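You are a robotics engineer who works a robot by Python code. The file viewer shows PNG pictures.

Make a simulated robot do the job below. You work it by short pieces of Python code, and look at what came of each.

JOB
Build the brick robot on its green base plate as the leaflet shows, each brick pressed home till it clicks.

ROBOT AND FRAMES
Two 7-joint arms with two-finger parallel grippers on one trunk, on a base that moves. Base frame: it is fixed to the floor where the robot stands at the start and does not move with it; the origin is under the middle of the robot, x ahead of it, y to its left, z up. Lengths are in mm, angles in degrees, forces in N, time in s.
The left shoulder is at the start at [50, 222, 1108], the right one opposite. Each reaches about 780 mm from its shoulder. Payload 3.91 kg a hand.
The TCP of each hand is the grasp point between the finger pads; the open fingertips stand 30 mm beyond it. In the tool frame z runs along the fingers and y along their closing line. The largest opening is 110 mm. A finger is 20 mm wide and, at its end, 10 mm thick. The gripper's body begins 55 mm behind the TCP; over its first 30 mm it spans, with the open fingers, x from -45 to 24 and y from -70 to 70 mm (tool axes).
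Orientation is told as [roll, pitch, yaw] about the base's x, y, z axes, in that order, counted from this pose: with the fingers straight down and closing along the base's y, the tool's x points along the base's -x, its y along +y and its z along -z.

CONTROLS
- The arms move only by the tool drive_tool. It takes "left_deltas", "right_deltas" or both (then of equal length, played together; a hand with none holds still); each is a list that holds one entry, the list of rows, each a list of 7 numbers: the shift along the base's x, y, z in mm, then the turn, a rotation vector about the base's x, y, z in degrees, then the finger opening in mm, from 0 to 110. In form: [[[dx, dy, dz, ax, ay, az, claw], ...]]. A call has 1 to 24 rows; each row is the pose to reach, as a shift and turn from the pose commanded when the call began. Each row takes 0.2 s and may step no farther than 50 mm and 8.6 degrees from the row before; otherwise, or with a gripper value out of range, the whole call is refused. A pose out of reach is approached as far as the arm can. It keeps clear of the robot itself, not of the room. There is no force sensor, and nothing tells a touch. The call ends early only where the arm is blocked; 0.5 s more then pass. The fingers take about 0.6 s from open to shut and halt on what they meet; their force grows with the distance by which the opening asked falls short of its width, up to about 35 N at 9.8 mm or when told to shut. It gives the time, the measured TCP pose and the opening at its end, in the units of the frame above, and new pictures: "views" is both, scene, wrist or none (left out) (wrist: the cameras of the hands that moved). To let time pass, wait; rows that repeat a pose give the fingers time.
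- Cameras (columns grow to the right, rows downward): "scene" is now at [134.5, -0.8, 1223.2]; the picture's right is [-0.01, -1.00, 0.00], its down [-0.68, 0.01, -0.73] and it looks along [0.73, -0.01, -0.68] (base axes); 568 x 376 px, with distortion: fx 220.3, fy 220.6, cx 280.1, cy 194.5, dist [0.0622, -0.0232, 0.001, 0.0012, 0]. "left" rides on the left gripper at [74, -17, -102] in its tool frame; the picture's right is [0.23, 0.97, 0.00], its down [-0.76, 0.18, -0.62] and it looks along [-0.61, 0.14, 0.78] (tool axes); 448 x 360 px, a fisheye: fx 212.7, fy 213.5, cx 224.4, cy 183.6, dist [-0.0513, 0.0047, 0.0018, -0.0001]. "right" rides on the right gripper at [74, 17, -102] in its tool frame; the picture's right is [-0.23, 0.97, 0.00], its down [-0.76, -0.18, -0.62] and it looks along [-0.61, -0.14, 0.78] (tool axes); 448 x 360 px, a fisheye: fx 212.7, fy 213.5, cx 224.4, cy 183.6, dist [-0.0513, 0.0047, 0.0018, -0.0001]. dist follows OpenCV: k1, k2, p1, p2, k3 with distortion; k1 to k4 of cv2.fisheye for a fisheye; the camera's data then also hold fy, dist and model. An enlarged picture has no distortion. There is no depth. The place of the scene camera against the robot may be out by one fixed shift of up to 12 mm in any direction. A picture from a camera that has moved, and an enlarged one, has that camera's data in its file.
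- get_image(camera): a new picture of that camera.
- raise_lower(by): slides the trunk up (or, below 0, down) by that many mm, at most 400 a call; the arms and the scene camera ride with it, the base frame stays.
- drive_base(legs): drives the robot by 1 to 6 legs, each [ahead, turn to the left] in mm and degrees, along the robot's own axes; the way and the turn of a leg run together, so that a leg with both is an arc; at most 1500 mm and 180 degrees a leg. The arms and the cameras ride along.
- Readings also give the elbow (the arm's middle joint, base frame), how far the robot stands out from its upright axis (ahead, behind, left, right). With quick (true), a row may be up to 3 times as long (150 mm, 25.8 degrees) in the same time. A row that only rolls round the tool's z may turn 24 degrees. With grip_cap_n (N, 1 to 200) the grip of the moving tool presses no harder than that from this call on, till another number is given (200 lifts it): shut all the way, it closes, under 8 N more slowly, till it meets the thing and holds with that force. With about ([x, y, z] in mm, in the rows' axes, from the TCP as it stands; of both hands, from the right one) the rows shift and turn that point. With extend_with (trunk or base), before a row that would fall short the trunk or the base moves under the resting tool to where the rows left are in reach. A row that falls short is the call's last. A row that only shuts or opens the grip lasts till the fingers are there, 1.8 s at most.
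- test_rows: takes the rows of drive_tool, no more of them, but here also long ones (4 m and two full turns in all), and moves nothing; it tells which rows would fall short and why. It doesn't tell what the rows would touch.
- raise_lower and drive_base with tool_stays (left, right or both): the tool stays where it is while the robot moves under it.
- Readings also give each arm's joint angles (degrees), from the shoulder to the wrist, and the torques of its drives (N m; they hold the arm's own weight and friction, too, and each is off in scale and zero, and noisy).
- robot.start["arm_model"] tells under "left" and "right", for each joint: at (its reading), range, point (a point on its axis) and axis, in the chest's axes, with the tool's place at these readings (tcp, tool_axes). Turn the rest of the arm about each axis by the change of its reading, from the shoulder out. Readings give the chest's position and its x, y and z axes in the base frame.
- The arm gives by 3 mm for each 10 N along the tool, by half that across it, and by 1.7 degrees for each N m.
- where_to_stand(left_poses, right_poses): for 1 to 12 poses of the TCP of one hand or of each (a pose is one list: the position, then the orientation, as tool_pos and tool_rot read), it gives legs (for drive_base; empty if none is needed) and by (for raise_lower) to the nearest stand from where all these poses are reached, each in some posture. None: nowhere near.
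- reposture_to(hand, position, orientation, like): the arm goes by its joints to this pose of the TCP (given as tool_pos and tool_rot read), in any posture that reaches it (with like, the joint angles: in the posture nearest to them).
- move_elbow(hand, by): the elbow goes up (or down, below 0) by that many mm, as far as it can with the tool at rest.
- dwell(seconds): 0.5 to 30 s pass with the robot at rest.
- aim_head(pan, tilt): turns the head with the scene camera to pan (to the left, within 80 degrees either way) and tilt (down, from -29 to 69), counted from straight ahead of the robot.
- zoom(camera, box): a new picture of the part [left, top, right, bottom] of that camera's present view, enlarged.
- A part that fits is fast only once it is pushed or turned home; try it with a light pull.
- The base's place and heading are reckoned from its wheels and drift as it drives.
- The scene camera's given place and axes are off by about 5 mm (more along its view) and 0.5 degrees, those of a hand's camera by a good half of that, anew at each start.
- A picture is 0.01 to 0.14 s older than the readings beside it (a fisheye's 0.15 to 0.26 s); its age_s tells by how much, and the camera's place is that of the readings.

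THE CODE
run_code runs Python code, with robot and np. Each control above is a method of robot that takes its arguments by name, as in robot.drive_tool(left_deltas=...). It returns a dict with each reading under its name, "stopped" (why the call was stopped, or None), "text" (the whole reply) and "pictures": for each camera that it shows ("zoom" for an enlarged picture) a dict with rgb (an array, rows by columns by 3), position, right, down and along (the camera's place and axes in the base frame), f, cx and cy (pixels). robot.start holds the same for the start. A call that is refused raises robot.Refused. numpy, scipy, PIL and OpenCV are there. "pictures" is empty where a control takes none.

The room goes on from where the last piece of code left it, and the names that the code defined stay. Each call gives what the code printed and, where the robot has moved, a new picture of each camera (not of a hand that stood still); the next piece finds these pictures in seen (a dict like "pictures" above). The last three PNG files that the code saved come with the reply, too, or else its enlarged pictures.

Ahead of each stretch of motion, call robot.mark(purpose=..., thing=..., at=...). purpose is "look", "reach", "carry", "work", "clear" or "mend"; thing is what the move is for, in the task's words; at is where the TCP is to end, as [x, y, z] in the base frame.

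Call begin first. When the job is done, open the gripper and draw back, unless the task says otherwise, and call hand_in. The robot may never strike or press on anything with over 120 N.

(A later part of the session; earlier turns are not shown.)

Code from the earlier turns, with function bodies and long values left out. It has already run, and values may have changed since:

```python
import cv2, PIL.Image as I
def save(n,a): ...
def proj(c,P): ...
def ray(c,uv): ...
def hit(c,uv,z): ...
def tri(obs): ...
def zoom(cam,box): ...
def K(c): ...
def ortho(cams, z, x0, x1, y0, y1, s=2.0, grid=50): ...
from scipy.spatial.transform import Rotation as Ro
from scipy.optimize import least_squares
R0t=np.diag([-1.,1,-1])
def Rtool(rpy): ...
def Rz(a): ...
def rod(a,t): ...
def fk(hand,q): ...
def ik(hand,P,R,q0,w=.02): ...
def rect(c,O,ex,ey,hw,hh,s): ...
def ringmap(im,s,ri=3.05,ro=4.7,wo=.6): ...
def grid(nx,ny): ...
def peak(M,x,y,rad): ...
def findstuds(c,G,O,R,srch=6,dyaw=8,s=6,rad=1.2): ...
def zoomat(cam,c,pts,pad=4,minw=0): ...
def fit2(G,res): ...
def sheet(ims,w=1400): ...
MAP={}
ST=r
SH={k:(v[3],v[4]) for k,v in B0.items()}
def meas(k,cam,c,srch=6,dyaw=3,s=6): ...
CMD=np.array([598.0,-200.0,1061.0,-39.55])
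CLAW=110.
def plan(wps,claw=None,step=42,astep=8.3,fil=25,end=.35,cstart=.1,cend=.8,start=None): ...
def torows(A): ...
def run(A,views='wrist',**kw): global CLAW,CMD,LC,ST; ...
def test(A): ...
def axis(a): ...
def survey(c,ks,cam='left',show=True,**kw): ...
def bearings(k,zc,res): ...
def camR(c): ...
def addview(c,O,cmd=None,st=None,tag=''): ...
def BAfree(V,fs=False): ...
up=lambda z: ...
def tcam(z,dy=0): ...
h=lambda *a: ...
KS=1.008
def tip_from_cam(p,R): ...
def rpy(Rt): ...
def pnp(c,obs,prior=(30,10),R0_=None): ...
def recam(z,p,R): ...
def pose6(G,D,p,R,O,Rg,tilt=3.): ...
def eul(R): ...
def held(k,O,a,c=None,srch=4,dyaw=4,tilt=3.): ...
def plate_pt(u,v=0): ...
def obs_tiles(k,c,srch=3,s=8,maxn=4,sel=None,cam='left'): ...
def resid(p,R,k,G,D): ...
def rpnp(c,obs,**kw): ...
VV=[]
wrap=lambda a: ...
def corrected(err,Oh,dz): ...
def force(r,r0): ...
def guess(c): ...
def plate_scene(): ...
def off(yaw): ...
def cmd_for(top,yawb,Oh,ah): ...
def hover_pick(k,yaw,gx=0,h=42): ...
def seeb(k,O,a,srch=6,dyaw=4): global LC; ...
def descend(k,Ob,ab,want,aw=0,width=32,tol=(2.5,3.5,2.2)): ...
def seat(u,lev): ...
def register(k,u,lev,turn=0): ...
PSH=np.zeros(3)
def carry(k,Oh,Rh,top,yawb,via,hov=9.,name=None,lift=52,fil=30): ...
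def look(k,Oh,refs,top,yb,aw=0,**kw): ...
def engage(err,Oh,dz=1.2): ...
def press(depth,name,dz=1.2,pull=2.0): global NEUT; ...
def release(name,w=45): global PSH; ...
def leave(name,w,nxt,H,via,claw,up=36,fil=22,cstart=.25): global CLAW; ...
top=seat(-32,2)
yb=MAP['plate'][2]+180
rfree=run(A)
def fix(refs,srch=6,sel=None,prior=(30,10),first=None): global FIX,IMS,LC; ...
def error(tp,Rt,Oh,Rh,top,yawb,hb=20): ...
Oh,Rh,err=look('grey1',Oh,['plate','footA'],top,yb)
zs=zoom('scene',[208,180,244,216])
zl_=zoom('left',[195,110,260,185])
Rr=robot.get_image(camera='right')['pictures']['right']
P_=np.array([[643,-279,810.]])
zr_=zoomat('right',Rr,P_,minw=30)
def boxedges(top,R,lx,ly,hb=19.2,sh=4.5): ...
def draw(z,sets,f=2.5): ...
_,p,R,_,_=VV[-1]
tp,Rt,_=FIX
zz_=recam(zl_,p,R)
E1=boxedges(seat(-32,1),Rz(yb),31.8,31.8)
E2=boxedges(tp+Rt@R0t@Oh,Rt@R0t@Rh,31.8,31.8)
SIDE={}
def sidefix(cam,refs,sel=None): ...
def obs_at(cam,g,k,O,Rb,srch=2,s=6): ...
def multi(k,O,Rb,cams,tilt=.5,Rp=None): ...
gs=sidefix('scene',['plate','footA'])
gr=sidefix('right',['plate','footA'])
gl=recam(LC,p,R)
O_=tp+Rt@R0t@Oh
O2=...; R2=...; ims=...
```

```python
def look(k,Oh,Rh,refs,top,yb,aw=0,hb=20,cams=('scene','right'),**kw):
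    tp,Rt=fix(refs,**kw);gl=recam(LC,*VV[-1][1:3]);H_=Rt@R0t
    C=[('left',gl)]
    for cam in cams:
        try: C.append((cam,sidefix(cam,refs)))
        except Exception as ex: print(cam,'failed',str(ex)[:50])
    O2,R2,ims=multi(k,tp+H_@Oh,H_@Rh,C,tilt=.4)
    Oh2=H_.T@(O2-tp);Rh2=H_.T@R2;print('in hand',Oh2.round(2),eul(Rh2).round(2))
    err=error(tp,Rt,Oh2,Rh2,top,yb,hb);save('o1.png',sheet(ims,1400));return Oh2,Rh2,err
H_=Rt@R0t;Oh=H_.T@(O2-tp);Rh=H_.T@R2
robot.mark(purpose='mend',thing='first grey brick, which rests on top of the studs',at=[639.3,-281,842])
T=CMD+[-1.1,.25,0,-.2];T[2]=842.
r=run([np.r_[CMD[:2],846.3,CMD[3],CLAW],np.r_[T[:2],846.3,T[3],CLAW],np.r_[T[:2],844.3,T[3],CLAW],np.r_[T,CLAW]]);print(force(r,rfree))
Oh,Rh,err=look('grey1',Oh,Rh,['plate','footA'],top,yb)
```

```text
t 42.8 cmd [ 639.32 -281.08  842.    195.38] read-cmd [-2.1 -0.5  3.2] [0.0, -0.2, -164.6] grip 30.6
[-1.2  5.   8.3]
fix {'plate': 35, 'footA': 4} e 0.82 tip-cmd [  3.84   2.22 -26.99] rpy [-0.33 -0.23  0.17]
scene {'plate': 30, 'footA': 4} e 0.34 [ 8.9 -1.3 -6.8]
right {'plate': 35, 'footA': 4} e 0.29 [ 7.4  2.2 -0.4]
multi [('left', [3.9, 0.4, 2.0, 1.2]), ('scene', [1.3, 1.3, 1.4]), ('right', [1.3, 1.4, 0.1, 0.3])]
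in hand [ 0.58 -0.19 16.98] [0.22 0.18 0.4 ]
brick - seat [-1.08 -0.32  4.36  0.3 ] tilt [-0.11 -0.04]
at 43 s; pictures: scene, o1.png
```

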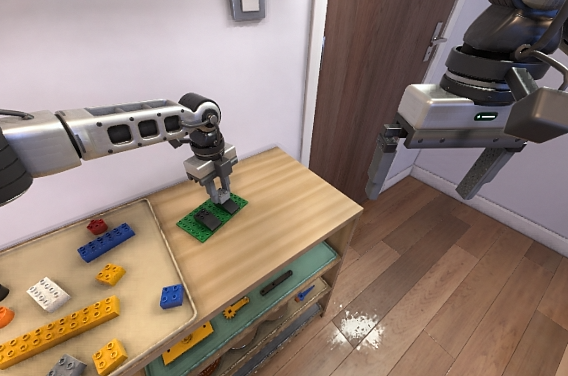

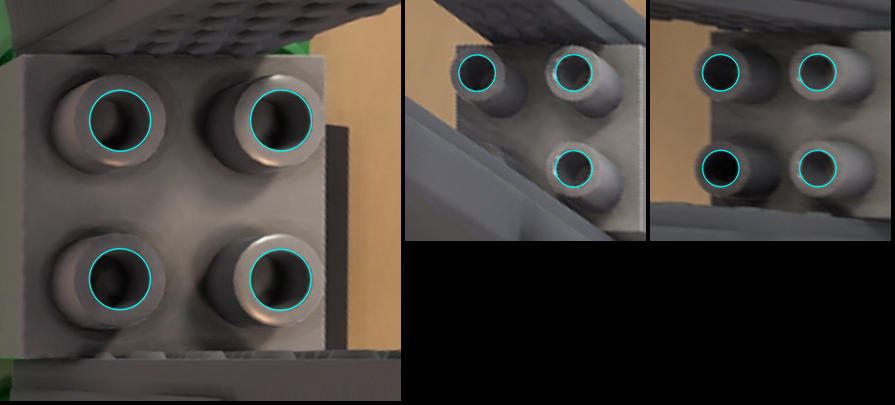

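```python
def reseat(err,Oh,up=4.0):
    T=corrected(err*[1,1,0,1],Oh,0);z=CMD[2]+up
    return run([np.r_[(CMD[:2]+T[:2])/2,z,CMD[3],CLAW],np.r_[T[:2],z,T[3],CLAW],np.r_[T[:2],z-2,T[3],CLAW],np.r_[T,CLAW]])
r=reseat(err*[.95,1,1,.5],Oh);print(force(r,rfree))
Oh,Rh,err=look('grey1',Oh,Rh,['plate','footA'],top,yb)
```

```text
t 43.8 cmd [ 640.35 -280.76  842.    195.23] read-cmd [-0.6 -1.   2.9] [0.0, -0.2, -164.6] grip 30.6
[-0.8  4.4  7.9]
fix {'plate': 35, 'footA': 4} e 0.7 tip-cmd [  4.49   1.57 -26.83] rpy [-0.28 -0.24  0.33]
scene {'plate': 31, 'footA': 4} e 0.37 [ 8.7 -1.4 -6.7]
right {'plate': 35, 'footA': 4} e 0.25 [ 7.3  2.2 -0.5]
multi [('left', [3.5, 0.5, 1.8, 1.2]), ('scene', [1.7, 1.3, 1.7]), ('right', [1.5, 1.8, 0.0, 0.3])]
in hand [ 0.69 -0.16 16.81] [0.2  0.1  0.34]
brick - seat [ 0.48 -0.71  4.35  0.26] tilt [-0.08 -0.14]
at 44 s; pictures: scene, o1.png
```

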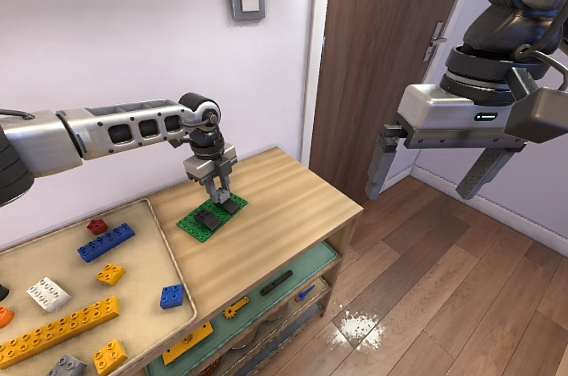

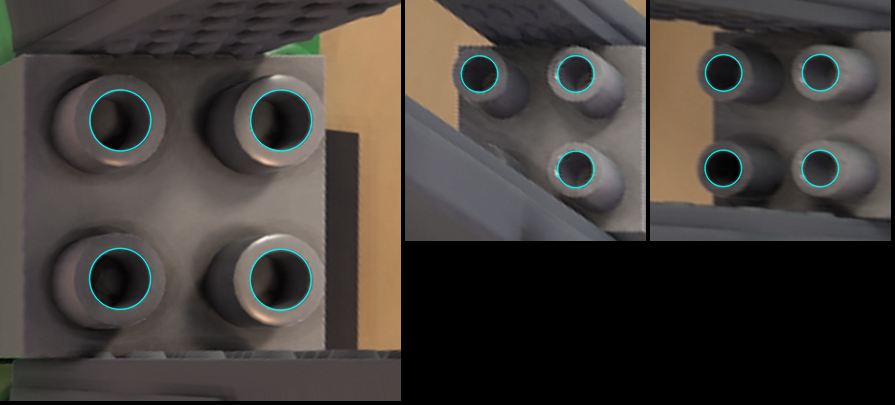

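```python
print({k:v[0].round(2) for k,v in SIDE.items()})
T=corrected(err*[1.1,1.2,0,.6],Oh,0);T[2]=843.6
r=run([np.r_[T,CLAW]]);print(force(r,rfree))
Oh,Rh,err=look('grey1',Oh,Rh,['plate','footA'],top,yb)
print({k:v[0].round(2) for k,v in SIDE.items()})
```

```text
{'scene': array([ 225.1 , -128.15, 1210.7 ]), 'right': array([ 231.65, -348.84, 1138.  ])}
t 44.4 cmd [ 639.82 -279.91  843.6   195.08] read-cmd [ 0.6 -1.3  0.1] [0.0, -0.2, -164.6] grip 30.6
[ 0.9 -0.1  3. ]
fix {'plate': 35, 'footA': 4} e 0.67 tip-cmd [  4.97   0.71 -28.62] rpy [-0.34 -0.09  0.5 ]
scene {'plate': 29, 'footA': 4} e 0.34 [ 9.  -0.5 -6.8]
right {'plate': 35, 'footA': 4} e 0.3 [ 6.7  2.7 -0.1]
multi [('left', [3.7, 0.5, 2.1, 0.9]), ('scene', [16.1, 15.7, 16.5]), ('right', [0.9, 1.2, 0.4, 0.6])]
in hand [ 0.6  -0.18 16.95] [0.25 0.11 0.35]
brick - seat [ 0.53 -0.68  4.3   0.28] tilt [-0.09  0.02]
{'scene': array([ 225.87, -127.49, 1210.37]), 'right': array([ 231.55, -348.58, 1137.98])}
at 44 s; pictures: scene, o1.png
```

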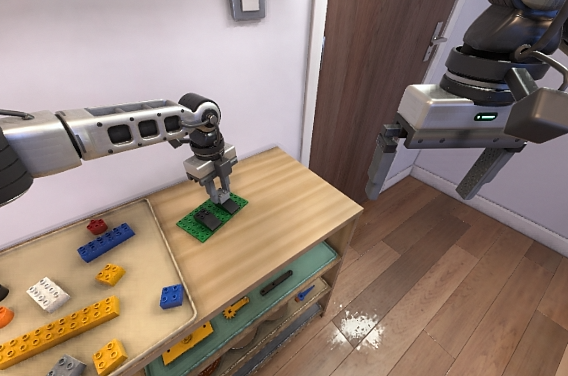

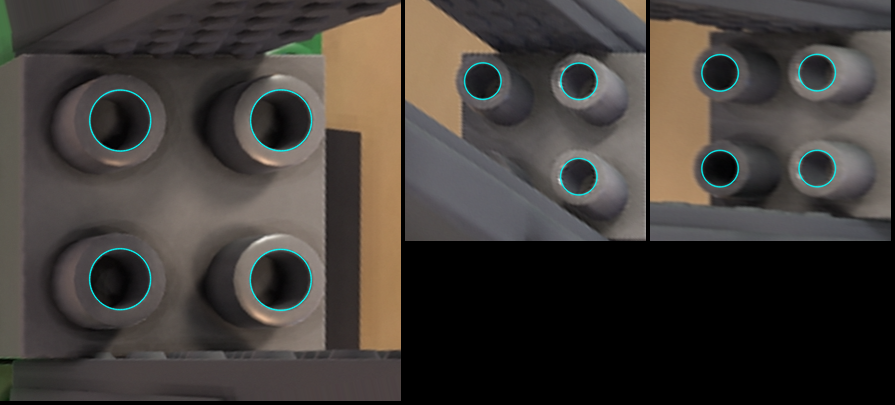

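```python
T=CMD.copy();T[2]=846.2
r=run([np.r_[T,CLAW]]);print(force(r,rfree))
Oh,Rh,err=look('grey1',Oh,Rh,['plate','footA'],top,yb)
print({k:v[0].round(2) for k,v in SIDE.items()})
```

```text
t 44.8 cmd [ 639.82 -279.91  846.2   195.08] read-cmd [-1.3  1.5 -2.1] [0.0, -0.3, -164.6] grip 30.6
[-0.6  2.  -1.6]
fix {'plate': 35, 'footA': 4} e 0.87 tip-cmd [  4.51   1.41 -32.08] rpy [-0.26 -0.16  0.36]
scene {'plate': 30, 'footA': 4} e 0.33 [10.8 -6.2 -4.9]
right {'plate': 35, 'footA': 4} e 0.39 [7.9 2.2 0.4]
multi [('left', [0.8, 3.4, 0.6, 1.3]), ('scene', [1.0, 3.6, 1.9]), ('right', [1.2, 2.4, 0.8, 0.9])]
in hand [ 0.61 -0.1  16.98] [0.16 0.08 0.13]
brick - seat [ 0.05 -0.04  3.47 -0.08] tilt [-0.1  -0.08]
{'scene': array([ 227.84, -133.2 , 1212.31]), 'right': array([ 232.85, -349.12, 1138.57])}
at 45 s; pictures: scene, o1.png
```

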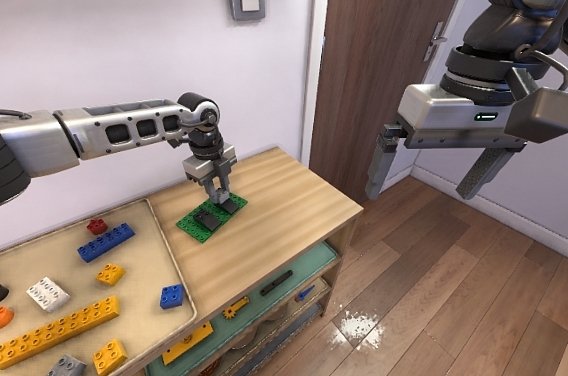

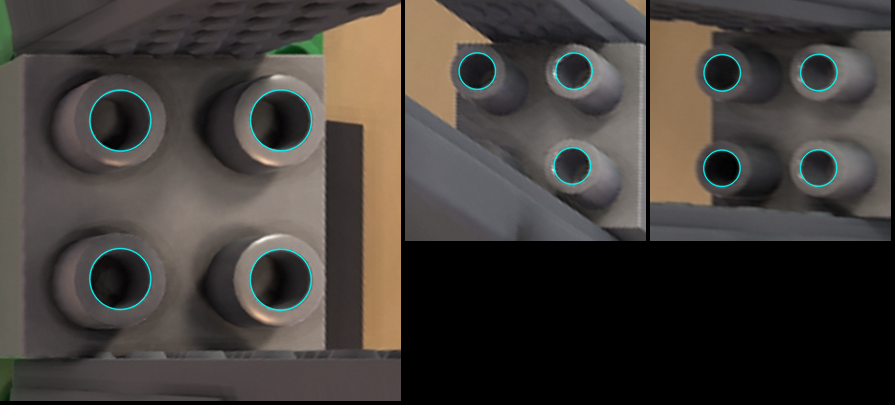

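```python
def press(depth,name,dz=1.2,pull=2.0):
    global NEUT
    NEUT=CMD-[0,0,dz,0];robot.mark(purpose='work',thing='press home and lightly pull '+name,at=NEUT[:3].tolist())
    ds=list(np.linspace(-dz,depth,int(np.ceil((depth+dz)/5))+1)[1:])
    r=run([np.r_[NEUT-[0,0,d,0],CLAW] for d in ds],views='none');print('force',force(r,rfree))
    r=run([np.r_[NEUT-[0,0,d,0],CLAW] for d in (depth*.35,-pull)]);print('force',force(r,rfree));return r
r=press(10,'the first grey brick',dz=5.4)
Oh,Rh,err=look('grey1',Oh,Rh,['plate','footA'],top,yb)
```

```text
t 45.9 cmd [ 639.82 -279.91  830.8   195.08] read-cmd [ 0.5 -0.5 10.4] [0.0, -0.1, -164.6] grip 30.6
force [-2.9 11.1 25. ]
t 46.7 cmd [ 639.82 -279.91  842.8   195.08] read-cmd [-1.4 -1.2 -0.1] [0.1, -0.2, -165.2] grip 30.6
force [-0.4  0.7 -1. ]
fix {'plate': 36, 'footA': 4} e 0.79 tip-cmd [  4.51   1.42 -32.04] rpy [-0.25 -0.06  0.35]
scene {'plate': 30, 'footA': 4} e 0.33 [ 7.4 -4.9 -8.3]
right {'plate': 34, 'footA': 4} e 0.39 [ 7.2 -0.  -0.7]
multi [('left', [2.7, 1.0, 1.0, 1.1]), ('scene', [0.5, 0.7, 1.1]), ('right', [1.0, 1.0, 0.5, 0.1])]
in hand [ 0.63 -0.14 16.91] [0.13 0.14 0.34]
brick - seat [0.04 0.02 0.04 0.11] tilt [-0.12  0.08]
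at 47 s; pictures: scene, left, o1.png
```

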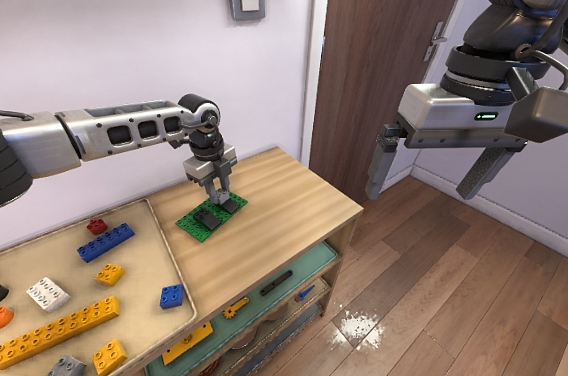

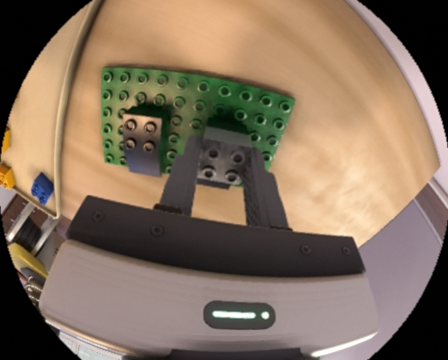

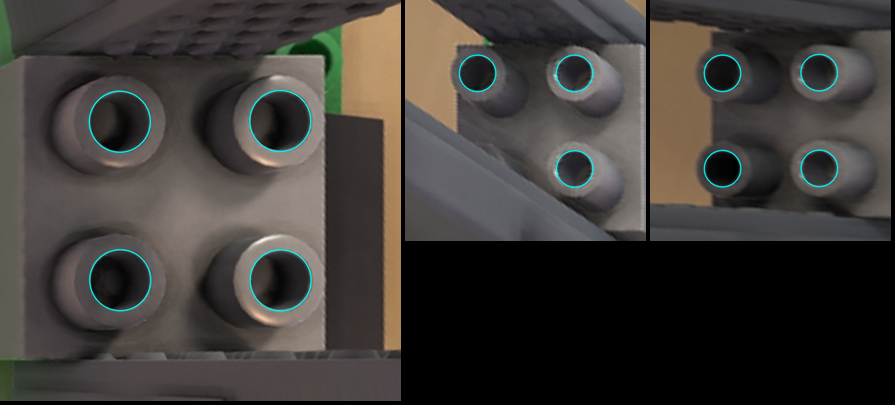

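```python
register('grey1',-32,2)
H=hover_pick('grey2',MAP['grey2'][2]+180,0,h=27)
A=plan([CMD+[0,0,34,0],H+[14,-30,22,-2],H],claw=46,fil=22);A=np.r_[A,[np.r_[H-[0,0,27,0],46]],[np.r_[H+[0,0,30,0],46]]];test(A)
for p_ in (H,H-[0,0,27,0],H+[0,0,30,0]):
    q,e=ik('left',Rz(39.5)@(p_[:3]-[113.5,-40.4,1104]),Rz(39.5)@Rtool([0,0,p_[3]]),np.array(ST['left_joint angles']));print(q.round(0),round(e,1))
print(ST['trunk travel left (down, up)'])
```

```text
left hand would fall short: row 10, 11, 12, 13, 14 (row 10: joint 4 at its end (1 is at the shoulder); short by 9.0 mm and 0.0 degrees; the last pose is in reach with the trunk moved by 100.0 mm; with extend_with the robot looks for a place from which the rows are in reach)
[  91.   96. -111.  142. -102.   79.  117.] 23.4
[  84.   94. -112.  142. -110.   73.  120.] 15.7
[  98.   97. -109.  142.  -94.   86.  115.] 28.9
[-347.0, 135.0]
at 47 s; pictures: scene
```

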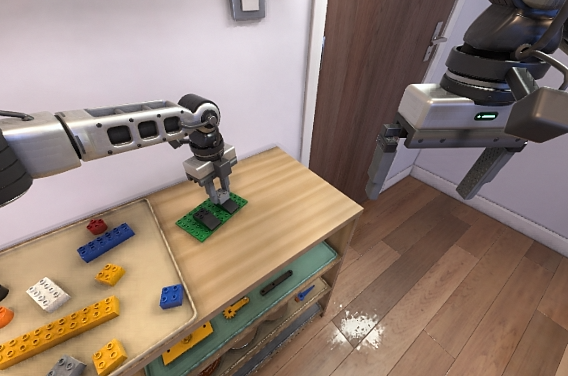

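```python
for tz in (110,):
  for nm,p_ in (('grey2',H),('grey2 up',H+[0,0,30,0]),('yel1',np.array([456,12,876,96])),('or1',np.array([490,122,876,134])),('greyR',np.array([783,280,820,0])),('end',np.array([652,-309,920,106])),('foot',np.array([626,-217,840,196])),('top',np.array([635,-248,1010,106])),('blk1',np.array([507,316,820,75]))):
    q,e=ik('left',Rz(39.5)@(p_[:3]-[113.5,-40.4,1105+tz]),Rz(39.5)@Rtool([0,0,p_[3]]),np.array([85,60,-95,90,-92,78,p_[3]-110]));print(nm,q.round(0),round(e,1))
run(release('first grey brick',45),views='none');z0=ST['left_tool_pos'][2];print(ST['trunk travel left (down, up)'])
robot.mark(purpose='reach',thing='second grey 2x2 brick',at=(H[:3]-[0,0,27]).tolist())
r=robot.raise_lower(by=110);print(r['text']);ST=r
```

```text
grey2 [  64.   86. -113.  136. -130.   60.  132.] 0.0
grey2 up [  69.   90. -111.  140. -125.   65.  129.] 0.0
yel1 [  66.   76. -107.  140. -126.   70.   27.] 0.0
or1 [  70.  103. -114.  138. -122.   59.   36.] 0.0
greyR [  24.   74.  -46.   49.  -90.   64. -170.] 11.4
end [ 81.  14. -95.  47. -92.  79.  -1.] 0.0
foot [ 73.  32. -99.  73. -99.  69. 100.] 0.0
top [ 90.  31. -94.  76. -89.  87.  10.] 0.0
blk1 [  67.  119. -127.  110. -102.   33.  -71.] 0.0
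PSH [-1.4  0.   0. ]
t 47.5 cmd [ 639.82 -279.91  841.    195.08] read-cmd [-1.1  0.8  1. ] [0.1, -0.2, -165.2] grip 45.4
[-347.0, 135.0]
clock: 49.4
left_tool_pos: [639.1, -280.2, 949.7]
left_tool_rot: [0.0, -0.2, -165.2]
left_grip_width: 45.4
left_joint angles: [84.6, 23.5, -95.6, 64.3, -91.1, 80.8, 95.6]
left_joint torques: [19.92, 0.86, 5.22, 0.52, 0.08, -0.03, -0.03]
left_elbow: [572.0, -2.4, 1185.4]
right_tool_pos: [271.7, -412.4, 1145.9]
right_tool_rot: [0.0, -0.1, -39.5]
right_grip_width: 110.2
right_joint angles: [85.4, 46.9, -59.3, 118.7, -79.0, 115.4, -106.6]
right_joint torques: [13.6, -0.32, 4.31, -1.8, 0.04, 0.03, 0.0]
right_elbow: [46.7, -537.7, 1208.2]
trunk travel left (down, up): [-457.0, 25.0]
robot x, y, heading: [113.5, -40.4, -39.5]
stands out: [616.0, 293.0, 388.0, 497.0]
chest position: [113.8, -39.7, 1214.5]
chest axes: [[0.7702, -0.6378, -0.0001], [0.6378, 0.7702, 0.0], [0.0001, 0.0, 1.0]]
head pan, tilt: [-0.5, 42.7]
at 49 s; pictures: scene, right, left
```

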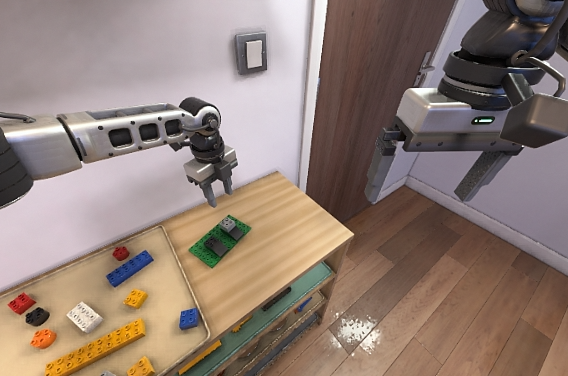

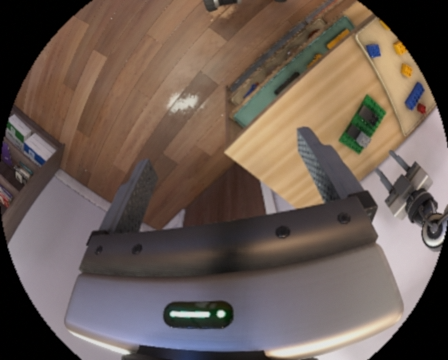

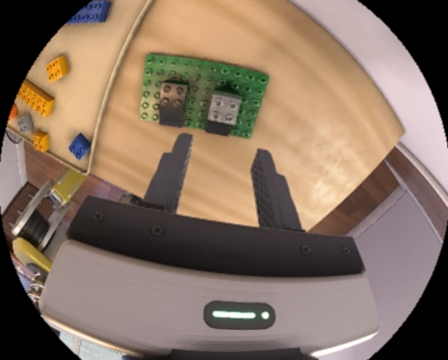

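```python
CMD[2]+=110
for k in SIDE: SIDE[k]=(SIDE[k][0]+[0,0,110],SIDE[k][1])
A=plan([H+[16,-34,30,-2],H],claw=46,fil=30,end=.2);t=test(A)
assert 'every row' in t['text']
r=run(A);print(r['left_joint angles'])
Ob,ab,im=seeb('grey2',[0,0,-10],0)
Oh,Rh,im=descend('grey2',Ob,ab,[0,-.2,16.5]);save('o1.png',im)
```

```text
every row is in reach
t 52.2 cmd [475.06  63.46 846.45 210.6 ] read-cmd [-3.1  0.   0.5] [0.3, -0.1, -149.7] grip 45.4
[62.4, 85.9, -111.5, 136.1, -131.0, 59.6, 132.0]
held grey2 4 [ -1.57  -1.49 -11.06] [-0.14 -0.25  0.16] e 0.36 sd [0.15 0.04 0.29 0.28 0.3  0.12]
t 53.2 cmd [475.76  65.38 818.67 210.46] read-cmd [-1.8 -0.1 -2.1] [0.3, -0.1, -149.7] grip 45.4
held grey2 4 [ 0.5  -0.13 16.1 ] [-0.01 -0.36  0.16] e 0.45 sd [0.15 0.04 0.23 0.23 0.25 0.11]
t 53.7 cmd [475.76  65.38 818.67 210.46] read-cmd [-1.9 -0.1 -2.1] [0.3, -0.1, -149.7] grip 30.5
held grey2 4 [ 0.65  0.08 18.9 ] [-0.03 -0.58  0.21] e 0.28 sd [0.14 0.04 0.21 0.24 0.24 0.11]
at 54 s; pictures: scene, left, o1.png
```

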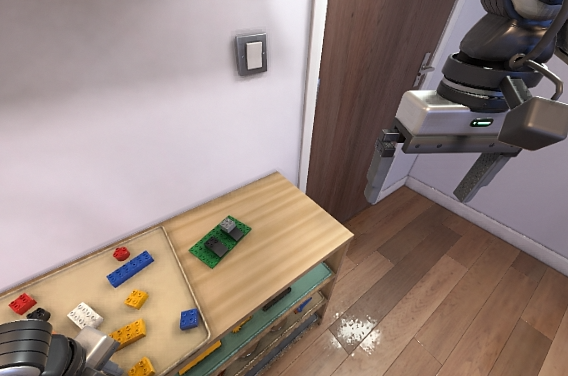

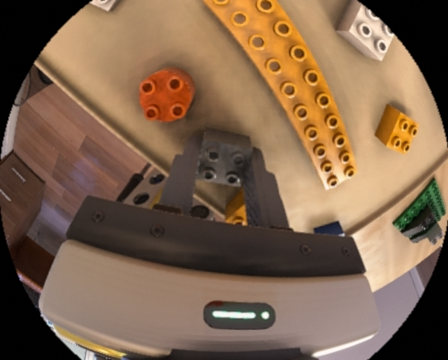

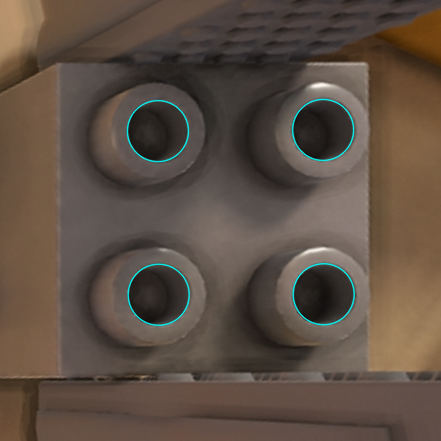

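```python
def carry(k,Oh,Rh,top,yawb,via,hov=8.,name=None,lift=50,fil=30,ah=None):
    ah=eul(Rh)[2] if ah is None else ah
    T=cmd_for(top+[0,0,hov],yawb,Oh,ah);T[:3]+=PSH;s=np.sign(T[3]-CMD[3]);tot=abs(T[3]-CMD[3])
    W=[CMD+[0,0,lift,s*min(6,tot*.06)]]+[np.array(w) for w in via(T)]+[T+[0,0,11,0]]
    A=np.r_[plan(W,astep=8.5,fil=fil,end=.4),[np.r_[T+[0,0,4,0],CLAW],np.r_[T+[0,0,1,0],CLAW],np.r_[T,CLAW]]]
    robot.mark(purpose='carry',thing=name or k,at=(T[:3]-[0,0,hov]).tolist());print(len(A),'rows');return A
top=seat(32,2);yb=MAP['plate'][2]+180
A=carry('grey2',Oh,Rh,top,yb,lambda T:[T+[-4,8,34,0]],name='second grey 2x2 brick onto the other foot');print(A.round(0));t=test(A)
assert 'every row' in t['text']
rfree=run(A)
Oh,Rh,err=look('grey2',Oh,Rh,['plate','grey1'],top,yb)
```

```text
14 rows
[[ 476.   65.  838.  210.   20.]
 [ 484.   50.  868.  209.   20.]
 [ 502.   16.  871.  207.   20.]
 [ 519.  -18.  872.  205.   20.]
 [ 537.  -52.  874.  204.   20.]
 [ 555.  -87.  875.  202.   20.]
 [ 572. -121.  876.  200.   20.]
 [ 590. -155.  878.  198.   20.]
 [ 608. -189.  879.  197.   20.]
 [ 620. -213.  871.  195.   20.]
 [ 623. -218.  857.  195.   20.]
 [ 623. -218.  850.  195.   20.]
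 [ 623. -218.  847.  195.   20.]
 [ 623. -218.  846.  195.   20.]]
every row is in reach
t 56.8 cmd [ 622.53 -218.11  846.23  195.44] read-cmd [-3.   0.3 -0.8] [0.1, 0.2, -164.5] grip 30.5
fix {'plate': 30, 'grey1': 4} e 0.93 tip-cmd [  2.78   1.6  -29.24] rpy [-0.09  0.18  0.57]
scene {'plate': 28, 'grey1': 4} e 0.32 [ 6.6 -6.3 -7.8]
right {'plate': 32, 'grey1': 4} e 0.3 [6.6 0.7 0.2]
multi [('left', [1.0, 0.7, 0.2, 0.6]), ('scene', [9.9, 12.6, 12.9]), ('right', [1.9, 1.6, 1.0, 0.7])]
in hand [ 0.42  0.01 19.2 ] [-0.13 -0.32  0.21]
brick - seat [-1.63  0.31  8.55  0.57] tilt [-0.21 -0.14]
at 57 s; pictures: scene, left, o1.png
```

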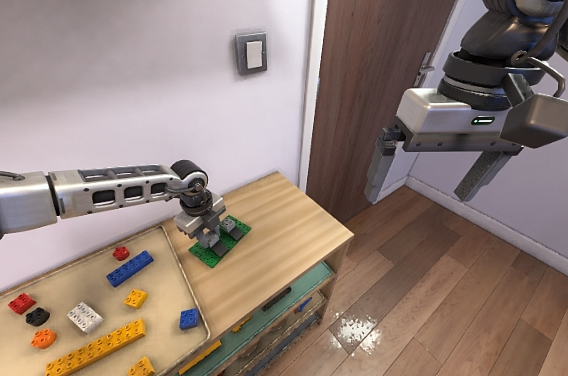

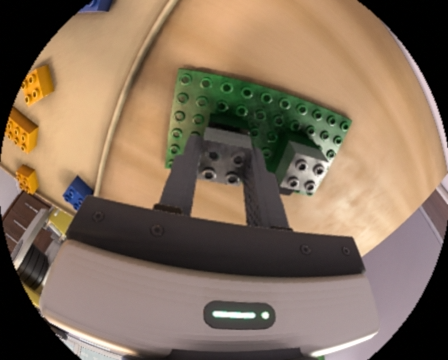

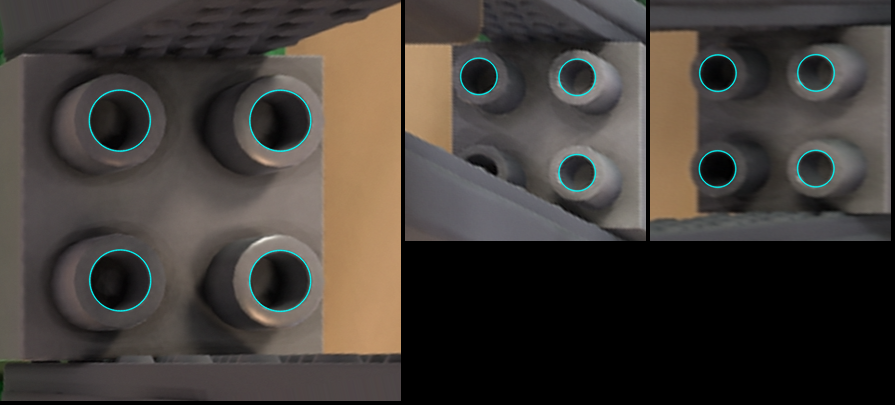

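```python
Oh,Rh,err=look('grey2',Oh,Rh,['plate','grey1'],top,yb)
a=robot.zoom(camera='scene',box=[180,205,260,275]);b=robot.zoom(camera='scene',box=[180,205,260,275]);print(a['text'],b['text'],[k for k in a if k!='pictures'])
a=a['pictures']['zoom'];b=b['pictures']['zoom'];print(a['position'],b['position'],a['along'],b['along'],np.abs(a['rgb'].astype(int)-b['rgb']).mean())
```

```text
fix {'plate': 30, 'grey1': 4} e 0.92 tip-cmd [  2.78   1.6  -29.25] rpy [-0.08  0.18  0.57]
scene {'plate': 28, 'grey1': 4} e 0.33 [ 6.6 -6.3 -7.8]
right {'plate': 32, 'grey1': 4} e 0.31 [6.7 0.6 0.2]
multi [('left', [1.0, 0.9, 0.2, 0.9]), ('scene', [9.9, 12.5, 12.8]), ('right', [1.9, 1.5, 1.2, 0.7])]
in hand [ 0.41  0.01 19.21] [-0.15 -0.23  0.22]
brick - seat [-1.61  0.33  8.56  0.58] tilt [-0.23 -0.05]
5.44 times; it has an f, cx and cy of its own 5.44 times; it has an f, cx and cy of its own ['stopped', 'text', '5.44 times; it has an f, cx and cy of its own']
[ 217.  -127.  1331.1] [ 217.  -127.  1331.1] [ 0.5614 -0.4736 -0.6786] [ 0.5614 -0.4736 -0.6786] 0.7980037608498026
at 57 s; pictures: o1.png
```

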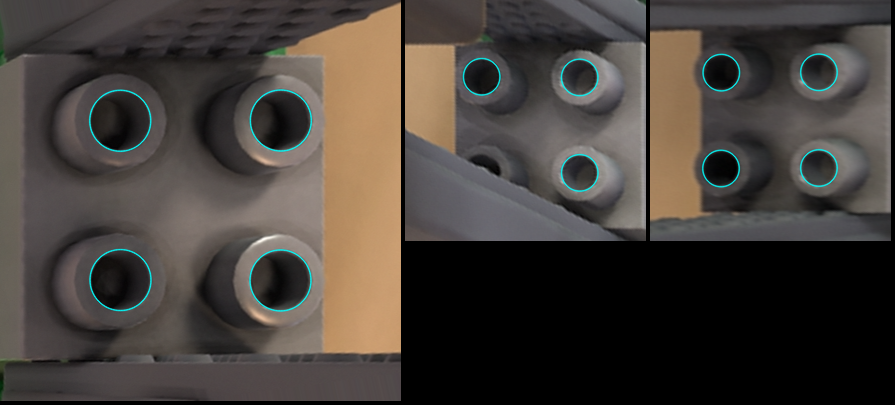

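```python
r=robot.dwell(seconds=.5);print(np.array(r['left_tool_pos'])-CMD[:3])
Oh,Rh,err=look('grey2',Oh,Rh,['plate','grey1'],top,yb)
```

```text
[-3.3286122   0.01252201 -0.43201299]
fix {'plate': 30, 'grey1': 4} e 1.13 tip-cmd [  2.57   1.5  -30.48] rpy [-0.04  0.16  0.59]
scene {'plate': 28, 'grey1': 4} e 0.31 [ 6.7 -6.1 -8. ]
right {'plate': 32, 'grey1': 4} e 0.32 [6.5 0.8 0.2]
multi [('left', [0.8, 1.8, 0.4, 0.7]), ('scene', [0.4, 2.8, 2.3]), ('right', [2.3, 2.9, 0.3, 0.9])]
in hand [ 0.29 -0.01 19.4 ] [-0.15 -0.03  0.16]
brick - seat [-1.64  0.29  7.52  0.53] tilt [-0.19  0.13]
at 57 s; pictures: scene, o1.png
```

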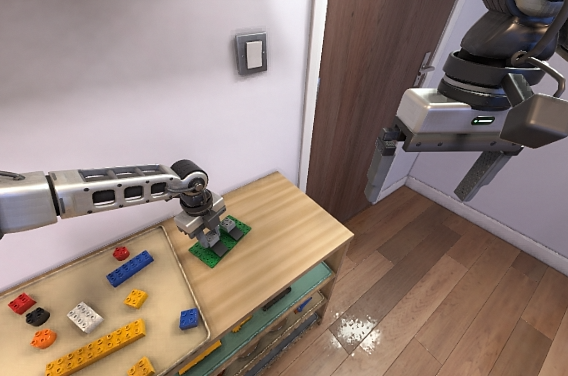

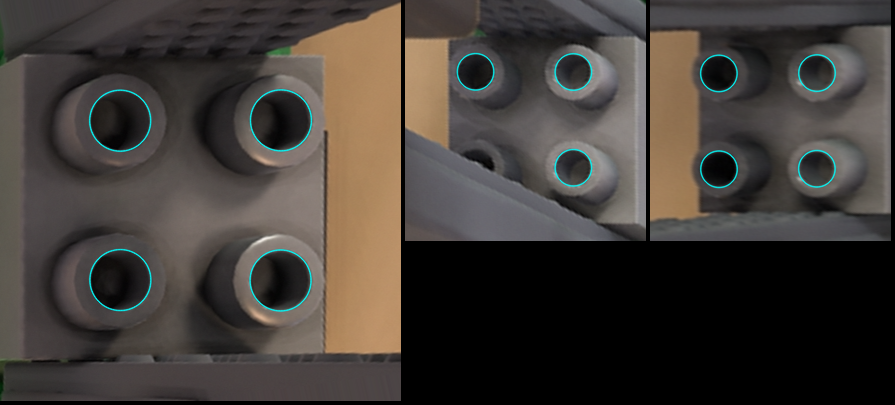

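```python
def settle():
    global ST
    ST=robot.dwell(seconds=.5);return ST
def engage(err,Oh,dz=1.5):
    T=corrected(err,Oh,dz);h=CMD[2]-T[2]
    run([np.r_[T+[0,0,max(h-1.2,4.2),0],CLAW],np.r_[T+[0,0,3.2,0],CLAW],np.r_[T,CLAW]]);return settle()
r=engage(err,Oh);print(force(r,rfree))
Oh,Rh,err=look('grey2',Oh,Rh,['plate','grey1'],top,yb)
```

```text
t 58.2 cmd [ 624.18 -218.41  840.15  194.91] read-cmd [-2.7 -1.4  1.8] [0.1, 0.2, -165.1] grip 30.5
[-1.   0.9  5.5]
fix {'plate': 28, 'grey1': 4} e 1.12 tip-cmd [  3.63   0.57 -27.63] rpy [0.04 0.14 0.59]
scene {'plate': 28, 'grey1': 4} e 0.31 [ 6.8 -6.  -7.9]
right {'plate': 32, 'grey1': 4} e 0.27 [6.8 0.7 0.2]
multi [('left', [1.7, 0.9, 0.5, 0.9]), ('scene', [0.4, 2.3, 2.4]), ('right', [2.3, 2.2, 0.1, 1.1])]
in hand [ 0.33 -0.03 19.34] [-0.1  -0.01  0.27]
brick - seat [ 1.05 -0.94  4.22  0.11] tilt [-0.07  0.13]
at 59 s; pictures: scene, left, o1.png
```

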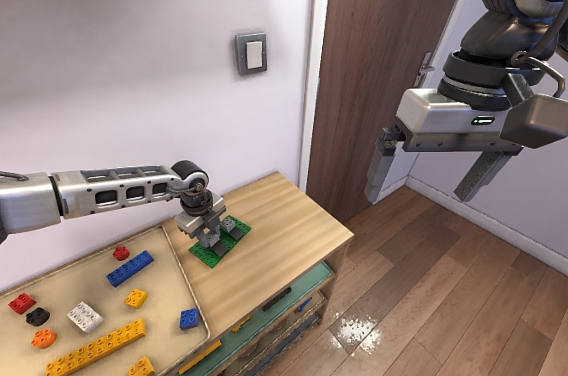

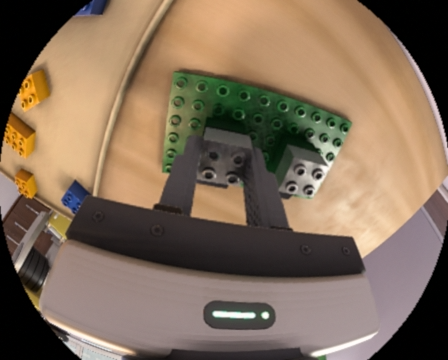

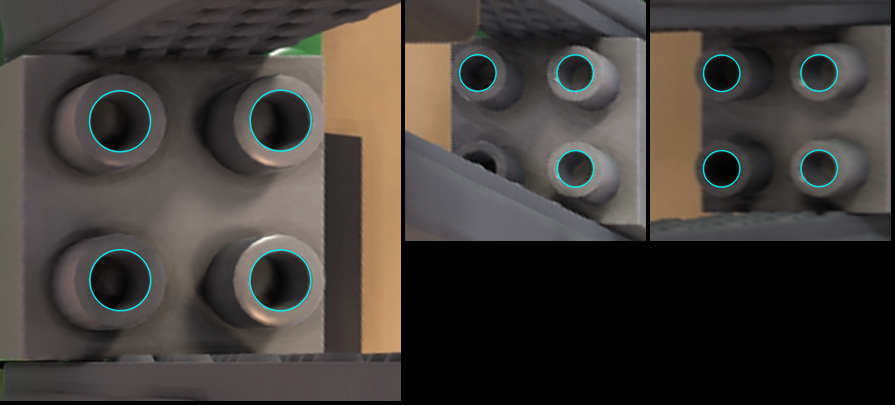

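```python
robot.mark(purpose='mend',thing='second grey brick, which rests on top of the studs',at=CMD[:3].tolist())
T=corrected(err*[1,1,0,1],Oh,3.9)
run([np.r_[T,CLAW]]);r=settle();print(force(r,rfree))
Oh,Rh,err=look('grey2',Oh,Rh,['plate','grey1'],top,yb)
```

```text
t 59.3 cmd [ 623.13 -217.46  844.05  194.8 ] read-cmd [-2.3 -0.1 -0.1] [0.1, 0.2, -165.1] grip 30.5
[-1.   0.6  1.7]
fix {'plate': 30, 'grey1': 4} e 0.92 tip-cmd [  3.21   0.95 -29.59] rpy [-0.05  0.2   0.74]
scene {'plate': 29, 'grey1': 4} e 0.34 [ 7.  -5.9 -7.6]
right {'plate': 32, 'grey1': 4} e 0.31 [7.1 0.3 1.8]
multi [('left', [1.7, 1.1, 0.4, 1.1]), ('scene', [0.2, 2.3, 2.5]), ('right', [2.0, 1.8, 0.1, 0.8])]
in hand [ 0.28 -0.03 19.4 ] [-0.09  0.02  0.28]
brick - seat [-0.36  0.4   6.23  0.15] tilt [-0.14  0.22]
at 60 s; pictures: scene, o1.png
```

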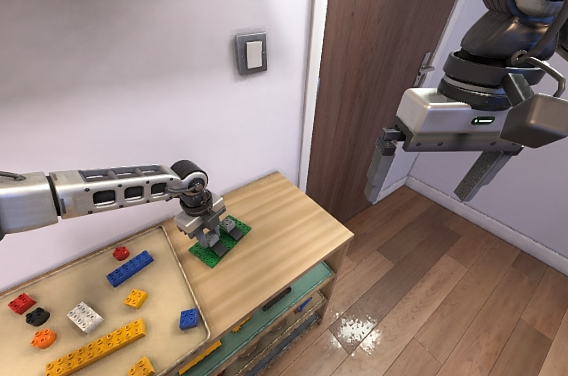

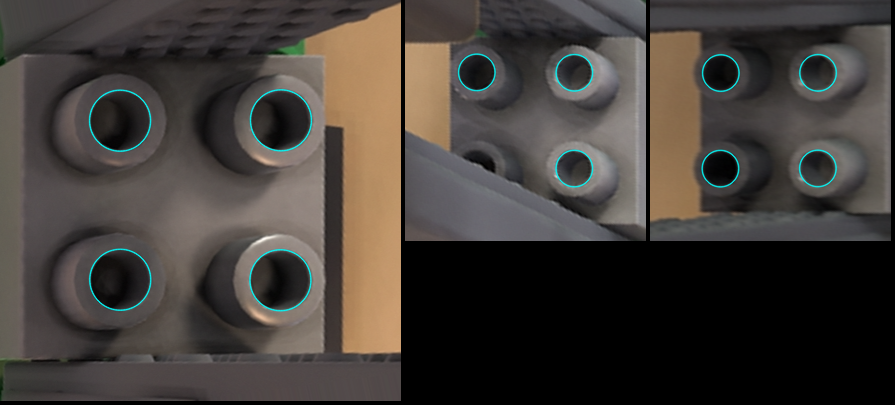

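```python
def lower(err,Oh,gain=.3,dz=1.8):
    T=corrected(err*[gain,gain,1,gain],Oh,dz);h=CMD[2]-T[2]
    run([np.r_[T+[0,0,h*.55,0],CLAW],np.r_[T+[0,0,h*.25,0],CLAW],np.r_[T,CLAW]]);return settle()
robot.mark(purpose='carry',thing='second grey 2x2 brick onto the other foot',at=(CMD[:3]-[0,0,6]).tolist())
r=lower(err,Oh);print(force(r,rfree))
Oh,Rh,err=look('grey2',Oh,Rh,['plate','grey1'],top,yb)
```

```text
t 60.5 cmd [ 623.24 -217.59  839.57  194.75] read-cmd [-1.   0.7  3.2] [0.2, 0.1, -165.1] grip 30.5
[-1.7  0.8  7.4]
fix {'plate': 28, 'grey1': 4} e 1.05 tip-cmd [  3.5    1.38 -27.21] rpy [0.18 0.1  0.82]
scene {'plate': 28, 'grey1': 4} e 0.31 [ 6.9 -6.1 -7.6]
right {'plate': 32, 'grey1': 4} e 0.29 [ 6.3 -0.4  0.4]
multi [('left', [1.1, 1.7, 0.4, 0.9]), ('scene', [0.3, 2.1, 2.4]), ('right', [2.2, 2.0, 0.2, 0.5])]
in hand [ 0.25 -0.03 19.45] [-0.13  0.05  0.22]
brick - seat [0.07 0.73 4.18 0.14] tilt [0.05 0.15]
at 61 s; pictures: scene, o1.png
```

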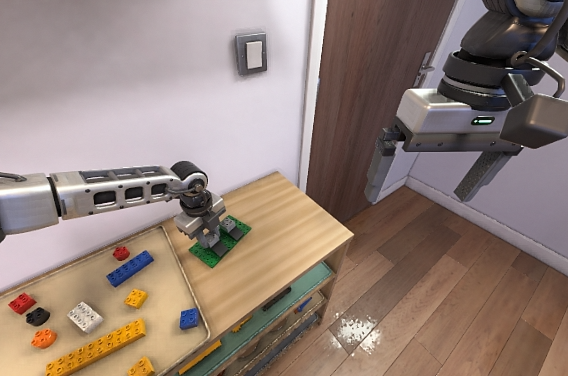

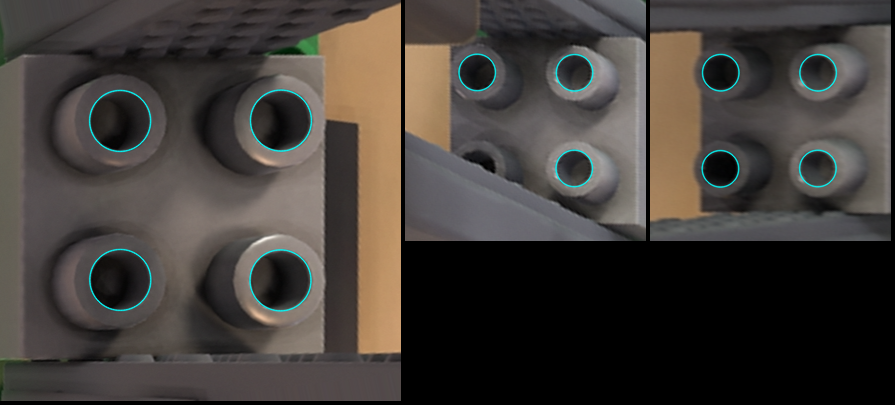

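```python
def slide(err,Oh,up=1.4,gain=1.25):
    T=corrected(err*[gain,gain,0,.6],Oh,up);run([np.r_[T,CLAW]]);return settle()
r=slide(err,Oh);print(force(r,rfree))
Oh,Rh,err=look('grey2',Oh,Rh,['plate','grey1'],top,yb)
```

```text
t 61.4 cmd [ 623.15 -218.51  840.97  194.67] read-cmd [-0.8  0.9  0.9] [0.1, 0.2, -165.1] grip 30.5
[-1.1  0.1  1.4]
fix {'plate': 28, 'grey1': 4} e 1.0 tip-cmd [  3.47   1.55 -29.75] rpy [0.11 0.04 0.96]
scene {'plate': 28, 'grey1': 4} e 0.32 [ 6.4 -7.1 -7.9]
right {'plate': 32, 'grey1': 4} e 0.29 [ 6.4 -1.4  0.4]
multi [('left', [0.8, 1.6, 0.1, 1.1]), ('scene', [0.3, 2.9, 2.8]), ('right', [2.1, 2.4, 0.6, 0.6])]
in hand [ 0.32  0.   19.35] [-0.19  0.04  0.2 ]
brick - seat [-0.12 -0.05  2.93  0.18] tilt [-0.08  0.07]
at 62 s; pictures: scene, o1.png
```

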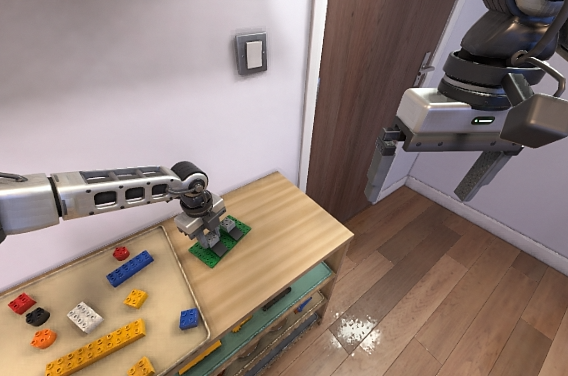

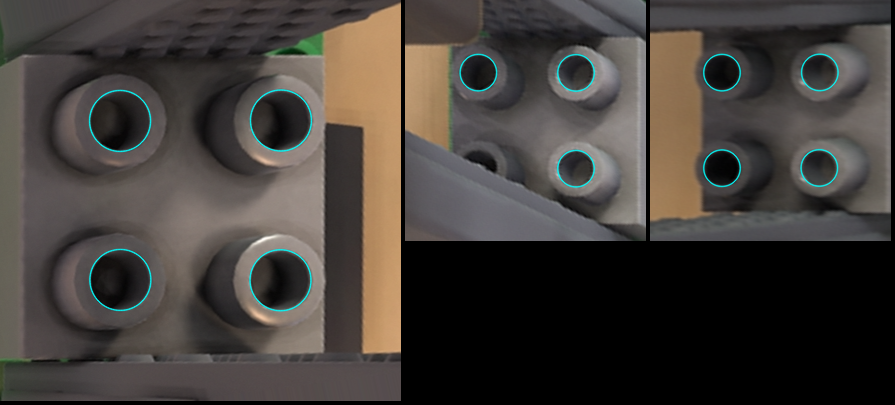

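```python
r=press(9.5,'the second grey brick',dz=2.8);settle()
Oh,Rh,err=look('grey2',Oh,Rh,['plate','grey1'],top,yb)
```

```text
t 62.8 cmd [ 623.15 -218.51  828.67  194.67] read-cmd [-1.6  0.2 10.4] [0.1, 0.1, -165.3] grip 30.5
force [-2.5  8.2 24.2]
t 63.6 cmd [ 623.15 -218.51  840.17  194.67] read-cmd [-1.2 -0.4 -0.1] [-0.1, 0.1, -165.4] grip 30.5
force [-1.9  1.1  0.4]
fix {'plate': 29, 'grey1': 4} e 1.3 tip-cmd [  3.4    1.44 -32.02] rpy [-0.04  0.06  0.81]
scene {'plate': 28, 'grey1': 4} e 0.32 [  6.4  -4.8 -10. ]
right {'plate': 30, 'grey1': 4} e 0.29 [ 7.2  1.  -0.8]
multi [('left', [2.3, 0.9, 1.4, 0.9]), ('scene', [0.2, 1.7, 1.8]), ('right', [1.9, 1.2, 0.3, 0.8])]
in hand [ 0.18 -0.08 19.56] [-0.08  0.14  0.24]
brick - seat [-0.03 -0.07  0.08  0.06] tilt [-0.12  0.19]
at 64 s; pictures: scene, o1.png
```

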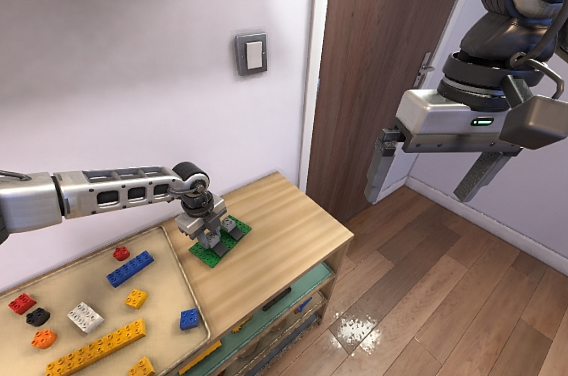

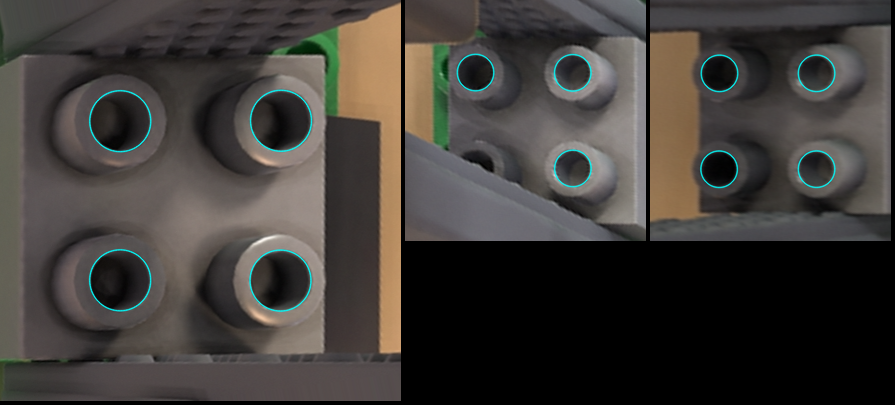

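```python
register('grey2',32,2)
PYAW=0.;PREF=np.zeros(3)
def release(name,w=45):
    global PSH,PYAW,PREF
    tp,Rt=FIX[:2];d=off(CMD[3])-(tp-CMD[:3]);PSH=np.r_[d[:2],0];PYAW=wrap(rpy(Rt)[2]-CMD[3]);PREF=tp.copy();print('PSH',PSH.round(1),round(PYAW,2))
    robot.mark(purpose='clear',thing=name,at=(NEUT[:3]+[0,0,30]).tolist())
    T=NEUT+[0,0,.2,0];return np.array([np.r_[T,CLAW],np.r_[T,w]])
def carry(k,Oh,Rh,top,yawb,via,hov=8.,name=None,lift=50,fil=30,ah=None):
    ah=eul(Rh)[2] if ah is None else ah
    T=cmd_for(PREF+Rz(-PYAW)@(top-PREF)+[0,0,hov],yawb-PYAW,Oh,ah);T[:3]+=PSH;s=np.sign(T[3]-CMD[3]);tot=abs(T[3]-CMD[3])
    W=[CMD+[0,0,lift,s*min(4,tot*.04)]]+[np.array(w) for w in via(T)]+[T+[0,0,10,0]]
    A=np.r_[plan(W,astep=8.5,fil=fil,end=.4),[np.r_[T+[0,0,3,0],CLAW],np.r_[T,CLAW]]]
    robot.mark(purpose='carry',thing=name or k,at=(T[:3]-[0,0,hov]).tolist());print(len(A),'rows');return A
def leave(name,w,nxt,H,via,claw,up=36,fil=22,cstart=.25):
    R_=release(name,w);run(R_,views='none')
    robot.mark(purpose='reach',thing=nxt,at=(H[:3]-[0,0,25]).tolist())
    A=plan([CMD+[0,0,up,0]]+via+[H],claw=claw,fil=fil,astep=8.5,cstart=cstart,end=.25);print(len(A),'rows')
    t=test(A);assert 'every row' in t['text']
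    run(A);return settle()
def descend(k,Ob,ab,want,aw=0,width=32,tol=(2.5,3.5,2.2),dyaw=None):
    want=np.array(want,float);dyaw=ab-aw-.25 if dyaw is None else dyaw;yaw=CMD[3]+dyaw
    T=np.r_[CMD[:3]+(Rz(CMD[3])@Ob-Rz(yaw)@want)*KS,yaw];dz=CMD[2]-T[2]
    run(plan([T+[0,0,dz*.6,0],T],step=20,fil=6));settle()
    O2,a2,im=seeb(k,want,ab-dyaw,srch=4)
    if (np.abs(O2-want)>tol).any() or abs(a2-ab+dyaw)>3: save('o1.png',im);raise RuntimeError('not between the fingers as planned')
    run([np.r_[CMD,width-12]]);settle()
    Oh,Rh,im=held(k,[O2[0],-.2,O2[2]],a2,robot.get_image(camera='left')['pictures']['left'],tilt=.4)
    return Oh,Rh,im
H=hover_pick('blue6',MAP['blue6'][2],0,h=29)
leave('second grey brick',45,'blue 2x6 brick',H,[H+[-6,-24,26,12]],46,up=34)
Ob,ab,im=seeb('blue6',[0,0,-12],0)
Oh,Rh,im=descend('blue6',Ob,ab,[0,-.2,17.5]);save('o1.png',im)
```

```text
PSH [-0.3  0.   0. ] 0.81
t 64.7 cmd [ 623.15 -218.51  838.37  194.67] read-cmd [-3.  -0.6  0.9] [-0.1, 0.1, -165.4] grip 44.8
14 rows
every row is in reach
t 67.9 cmd [692.53 -27.59 848.45  99.3 ] read-cmd [-0.8  0.6 -0.7] [0.1, 0.3, 99.3] grip 44.8
held blue6 12 [ -1.98   0.02 -11.46] [ 0.22 -0.29 -0.2 ] e 0.5 sd [0.06 0.02 0.13 0.17 0.11 0.02]
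t 69.4 cmd [692.63 -29.59 819.25  98.84] read-cmd [-1.   1.4 -0.3] [0.1, 0.3, 99.0] grip 44.8
held blue6 12 [ 0.51 -0.76 18.55] [ 0.18 -0.21  0.25] e 0.41 sd [0.06 0.02 0.09 0.12 0.08 0.02]
t 70.4 cmd [692.63 -29.59 819.25  98.84] read-cmd [-2.8  0.6 -0.8] [0.0, 0.4, 98.9] grip 30.8
held blue6 12 [ 0.79 -0.16 18.83] [ 0.31 -0.16 -0.02] e 0.62 sd [0.06 0.02 0.1  0.13 0.08 0.02]
at 71 s; pictures: scene, left, o1.png
```

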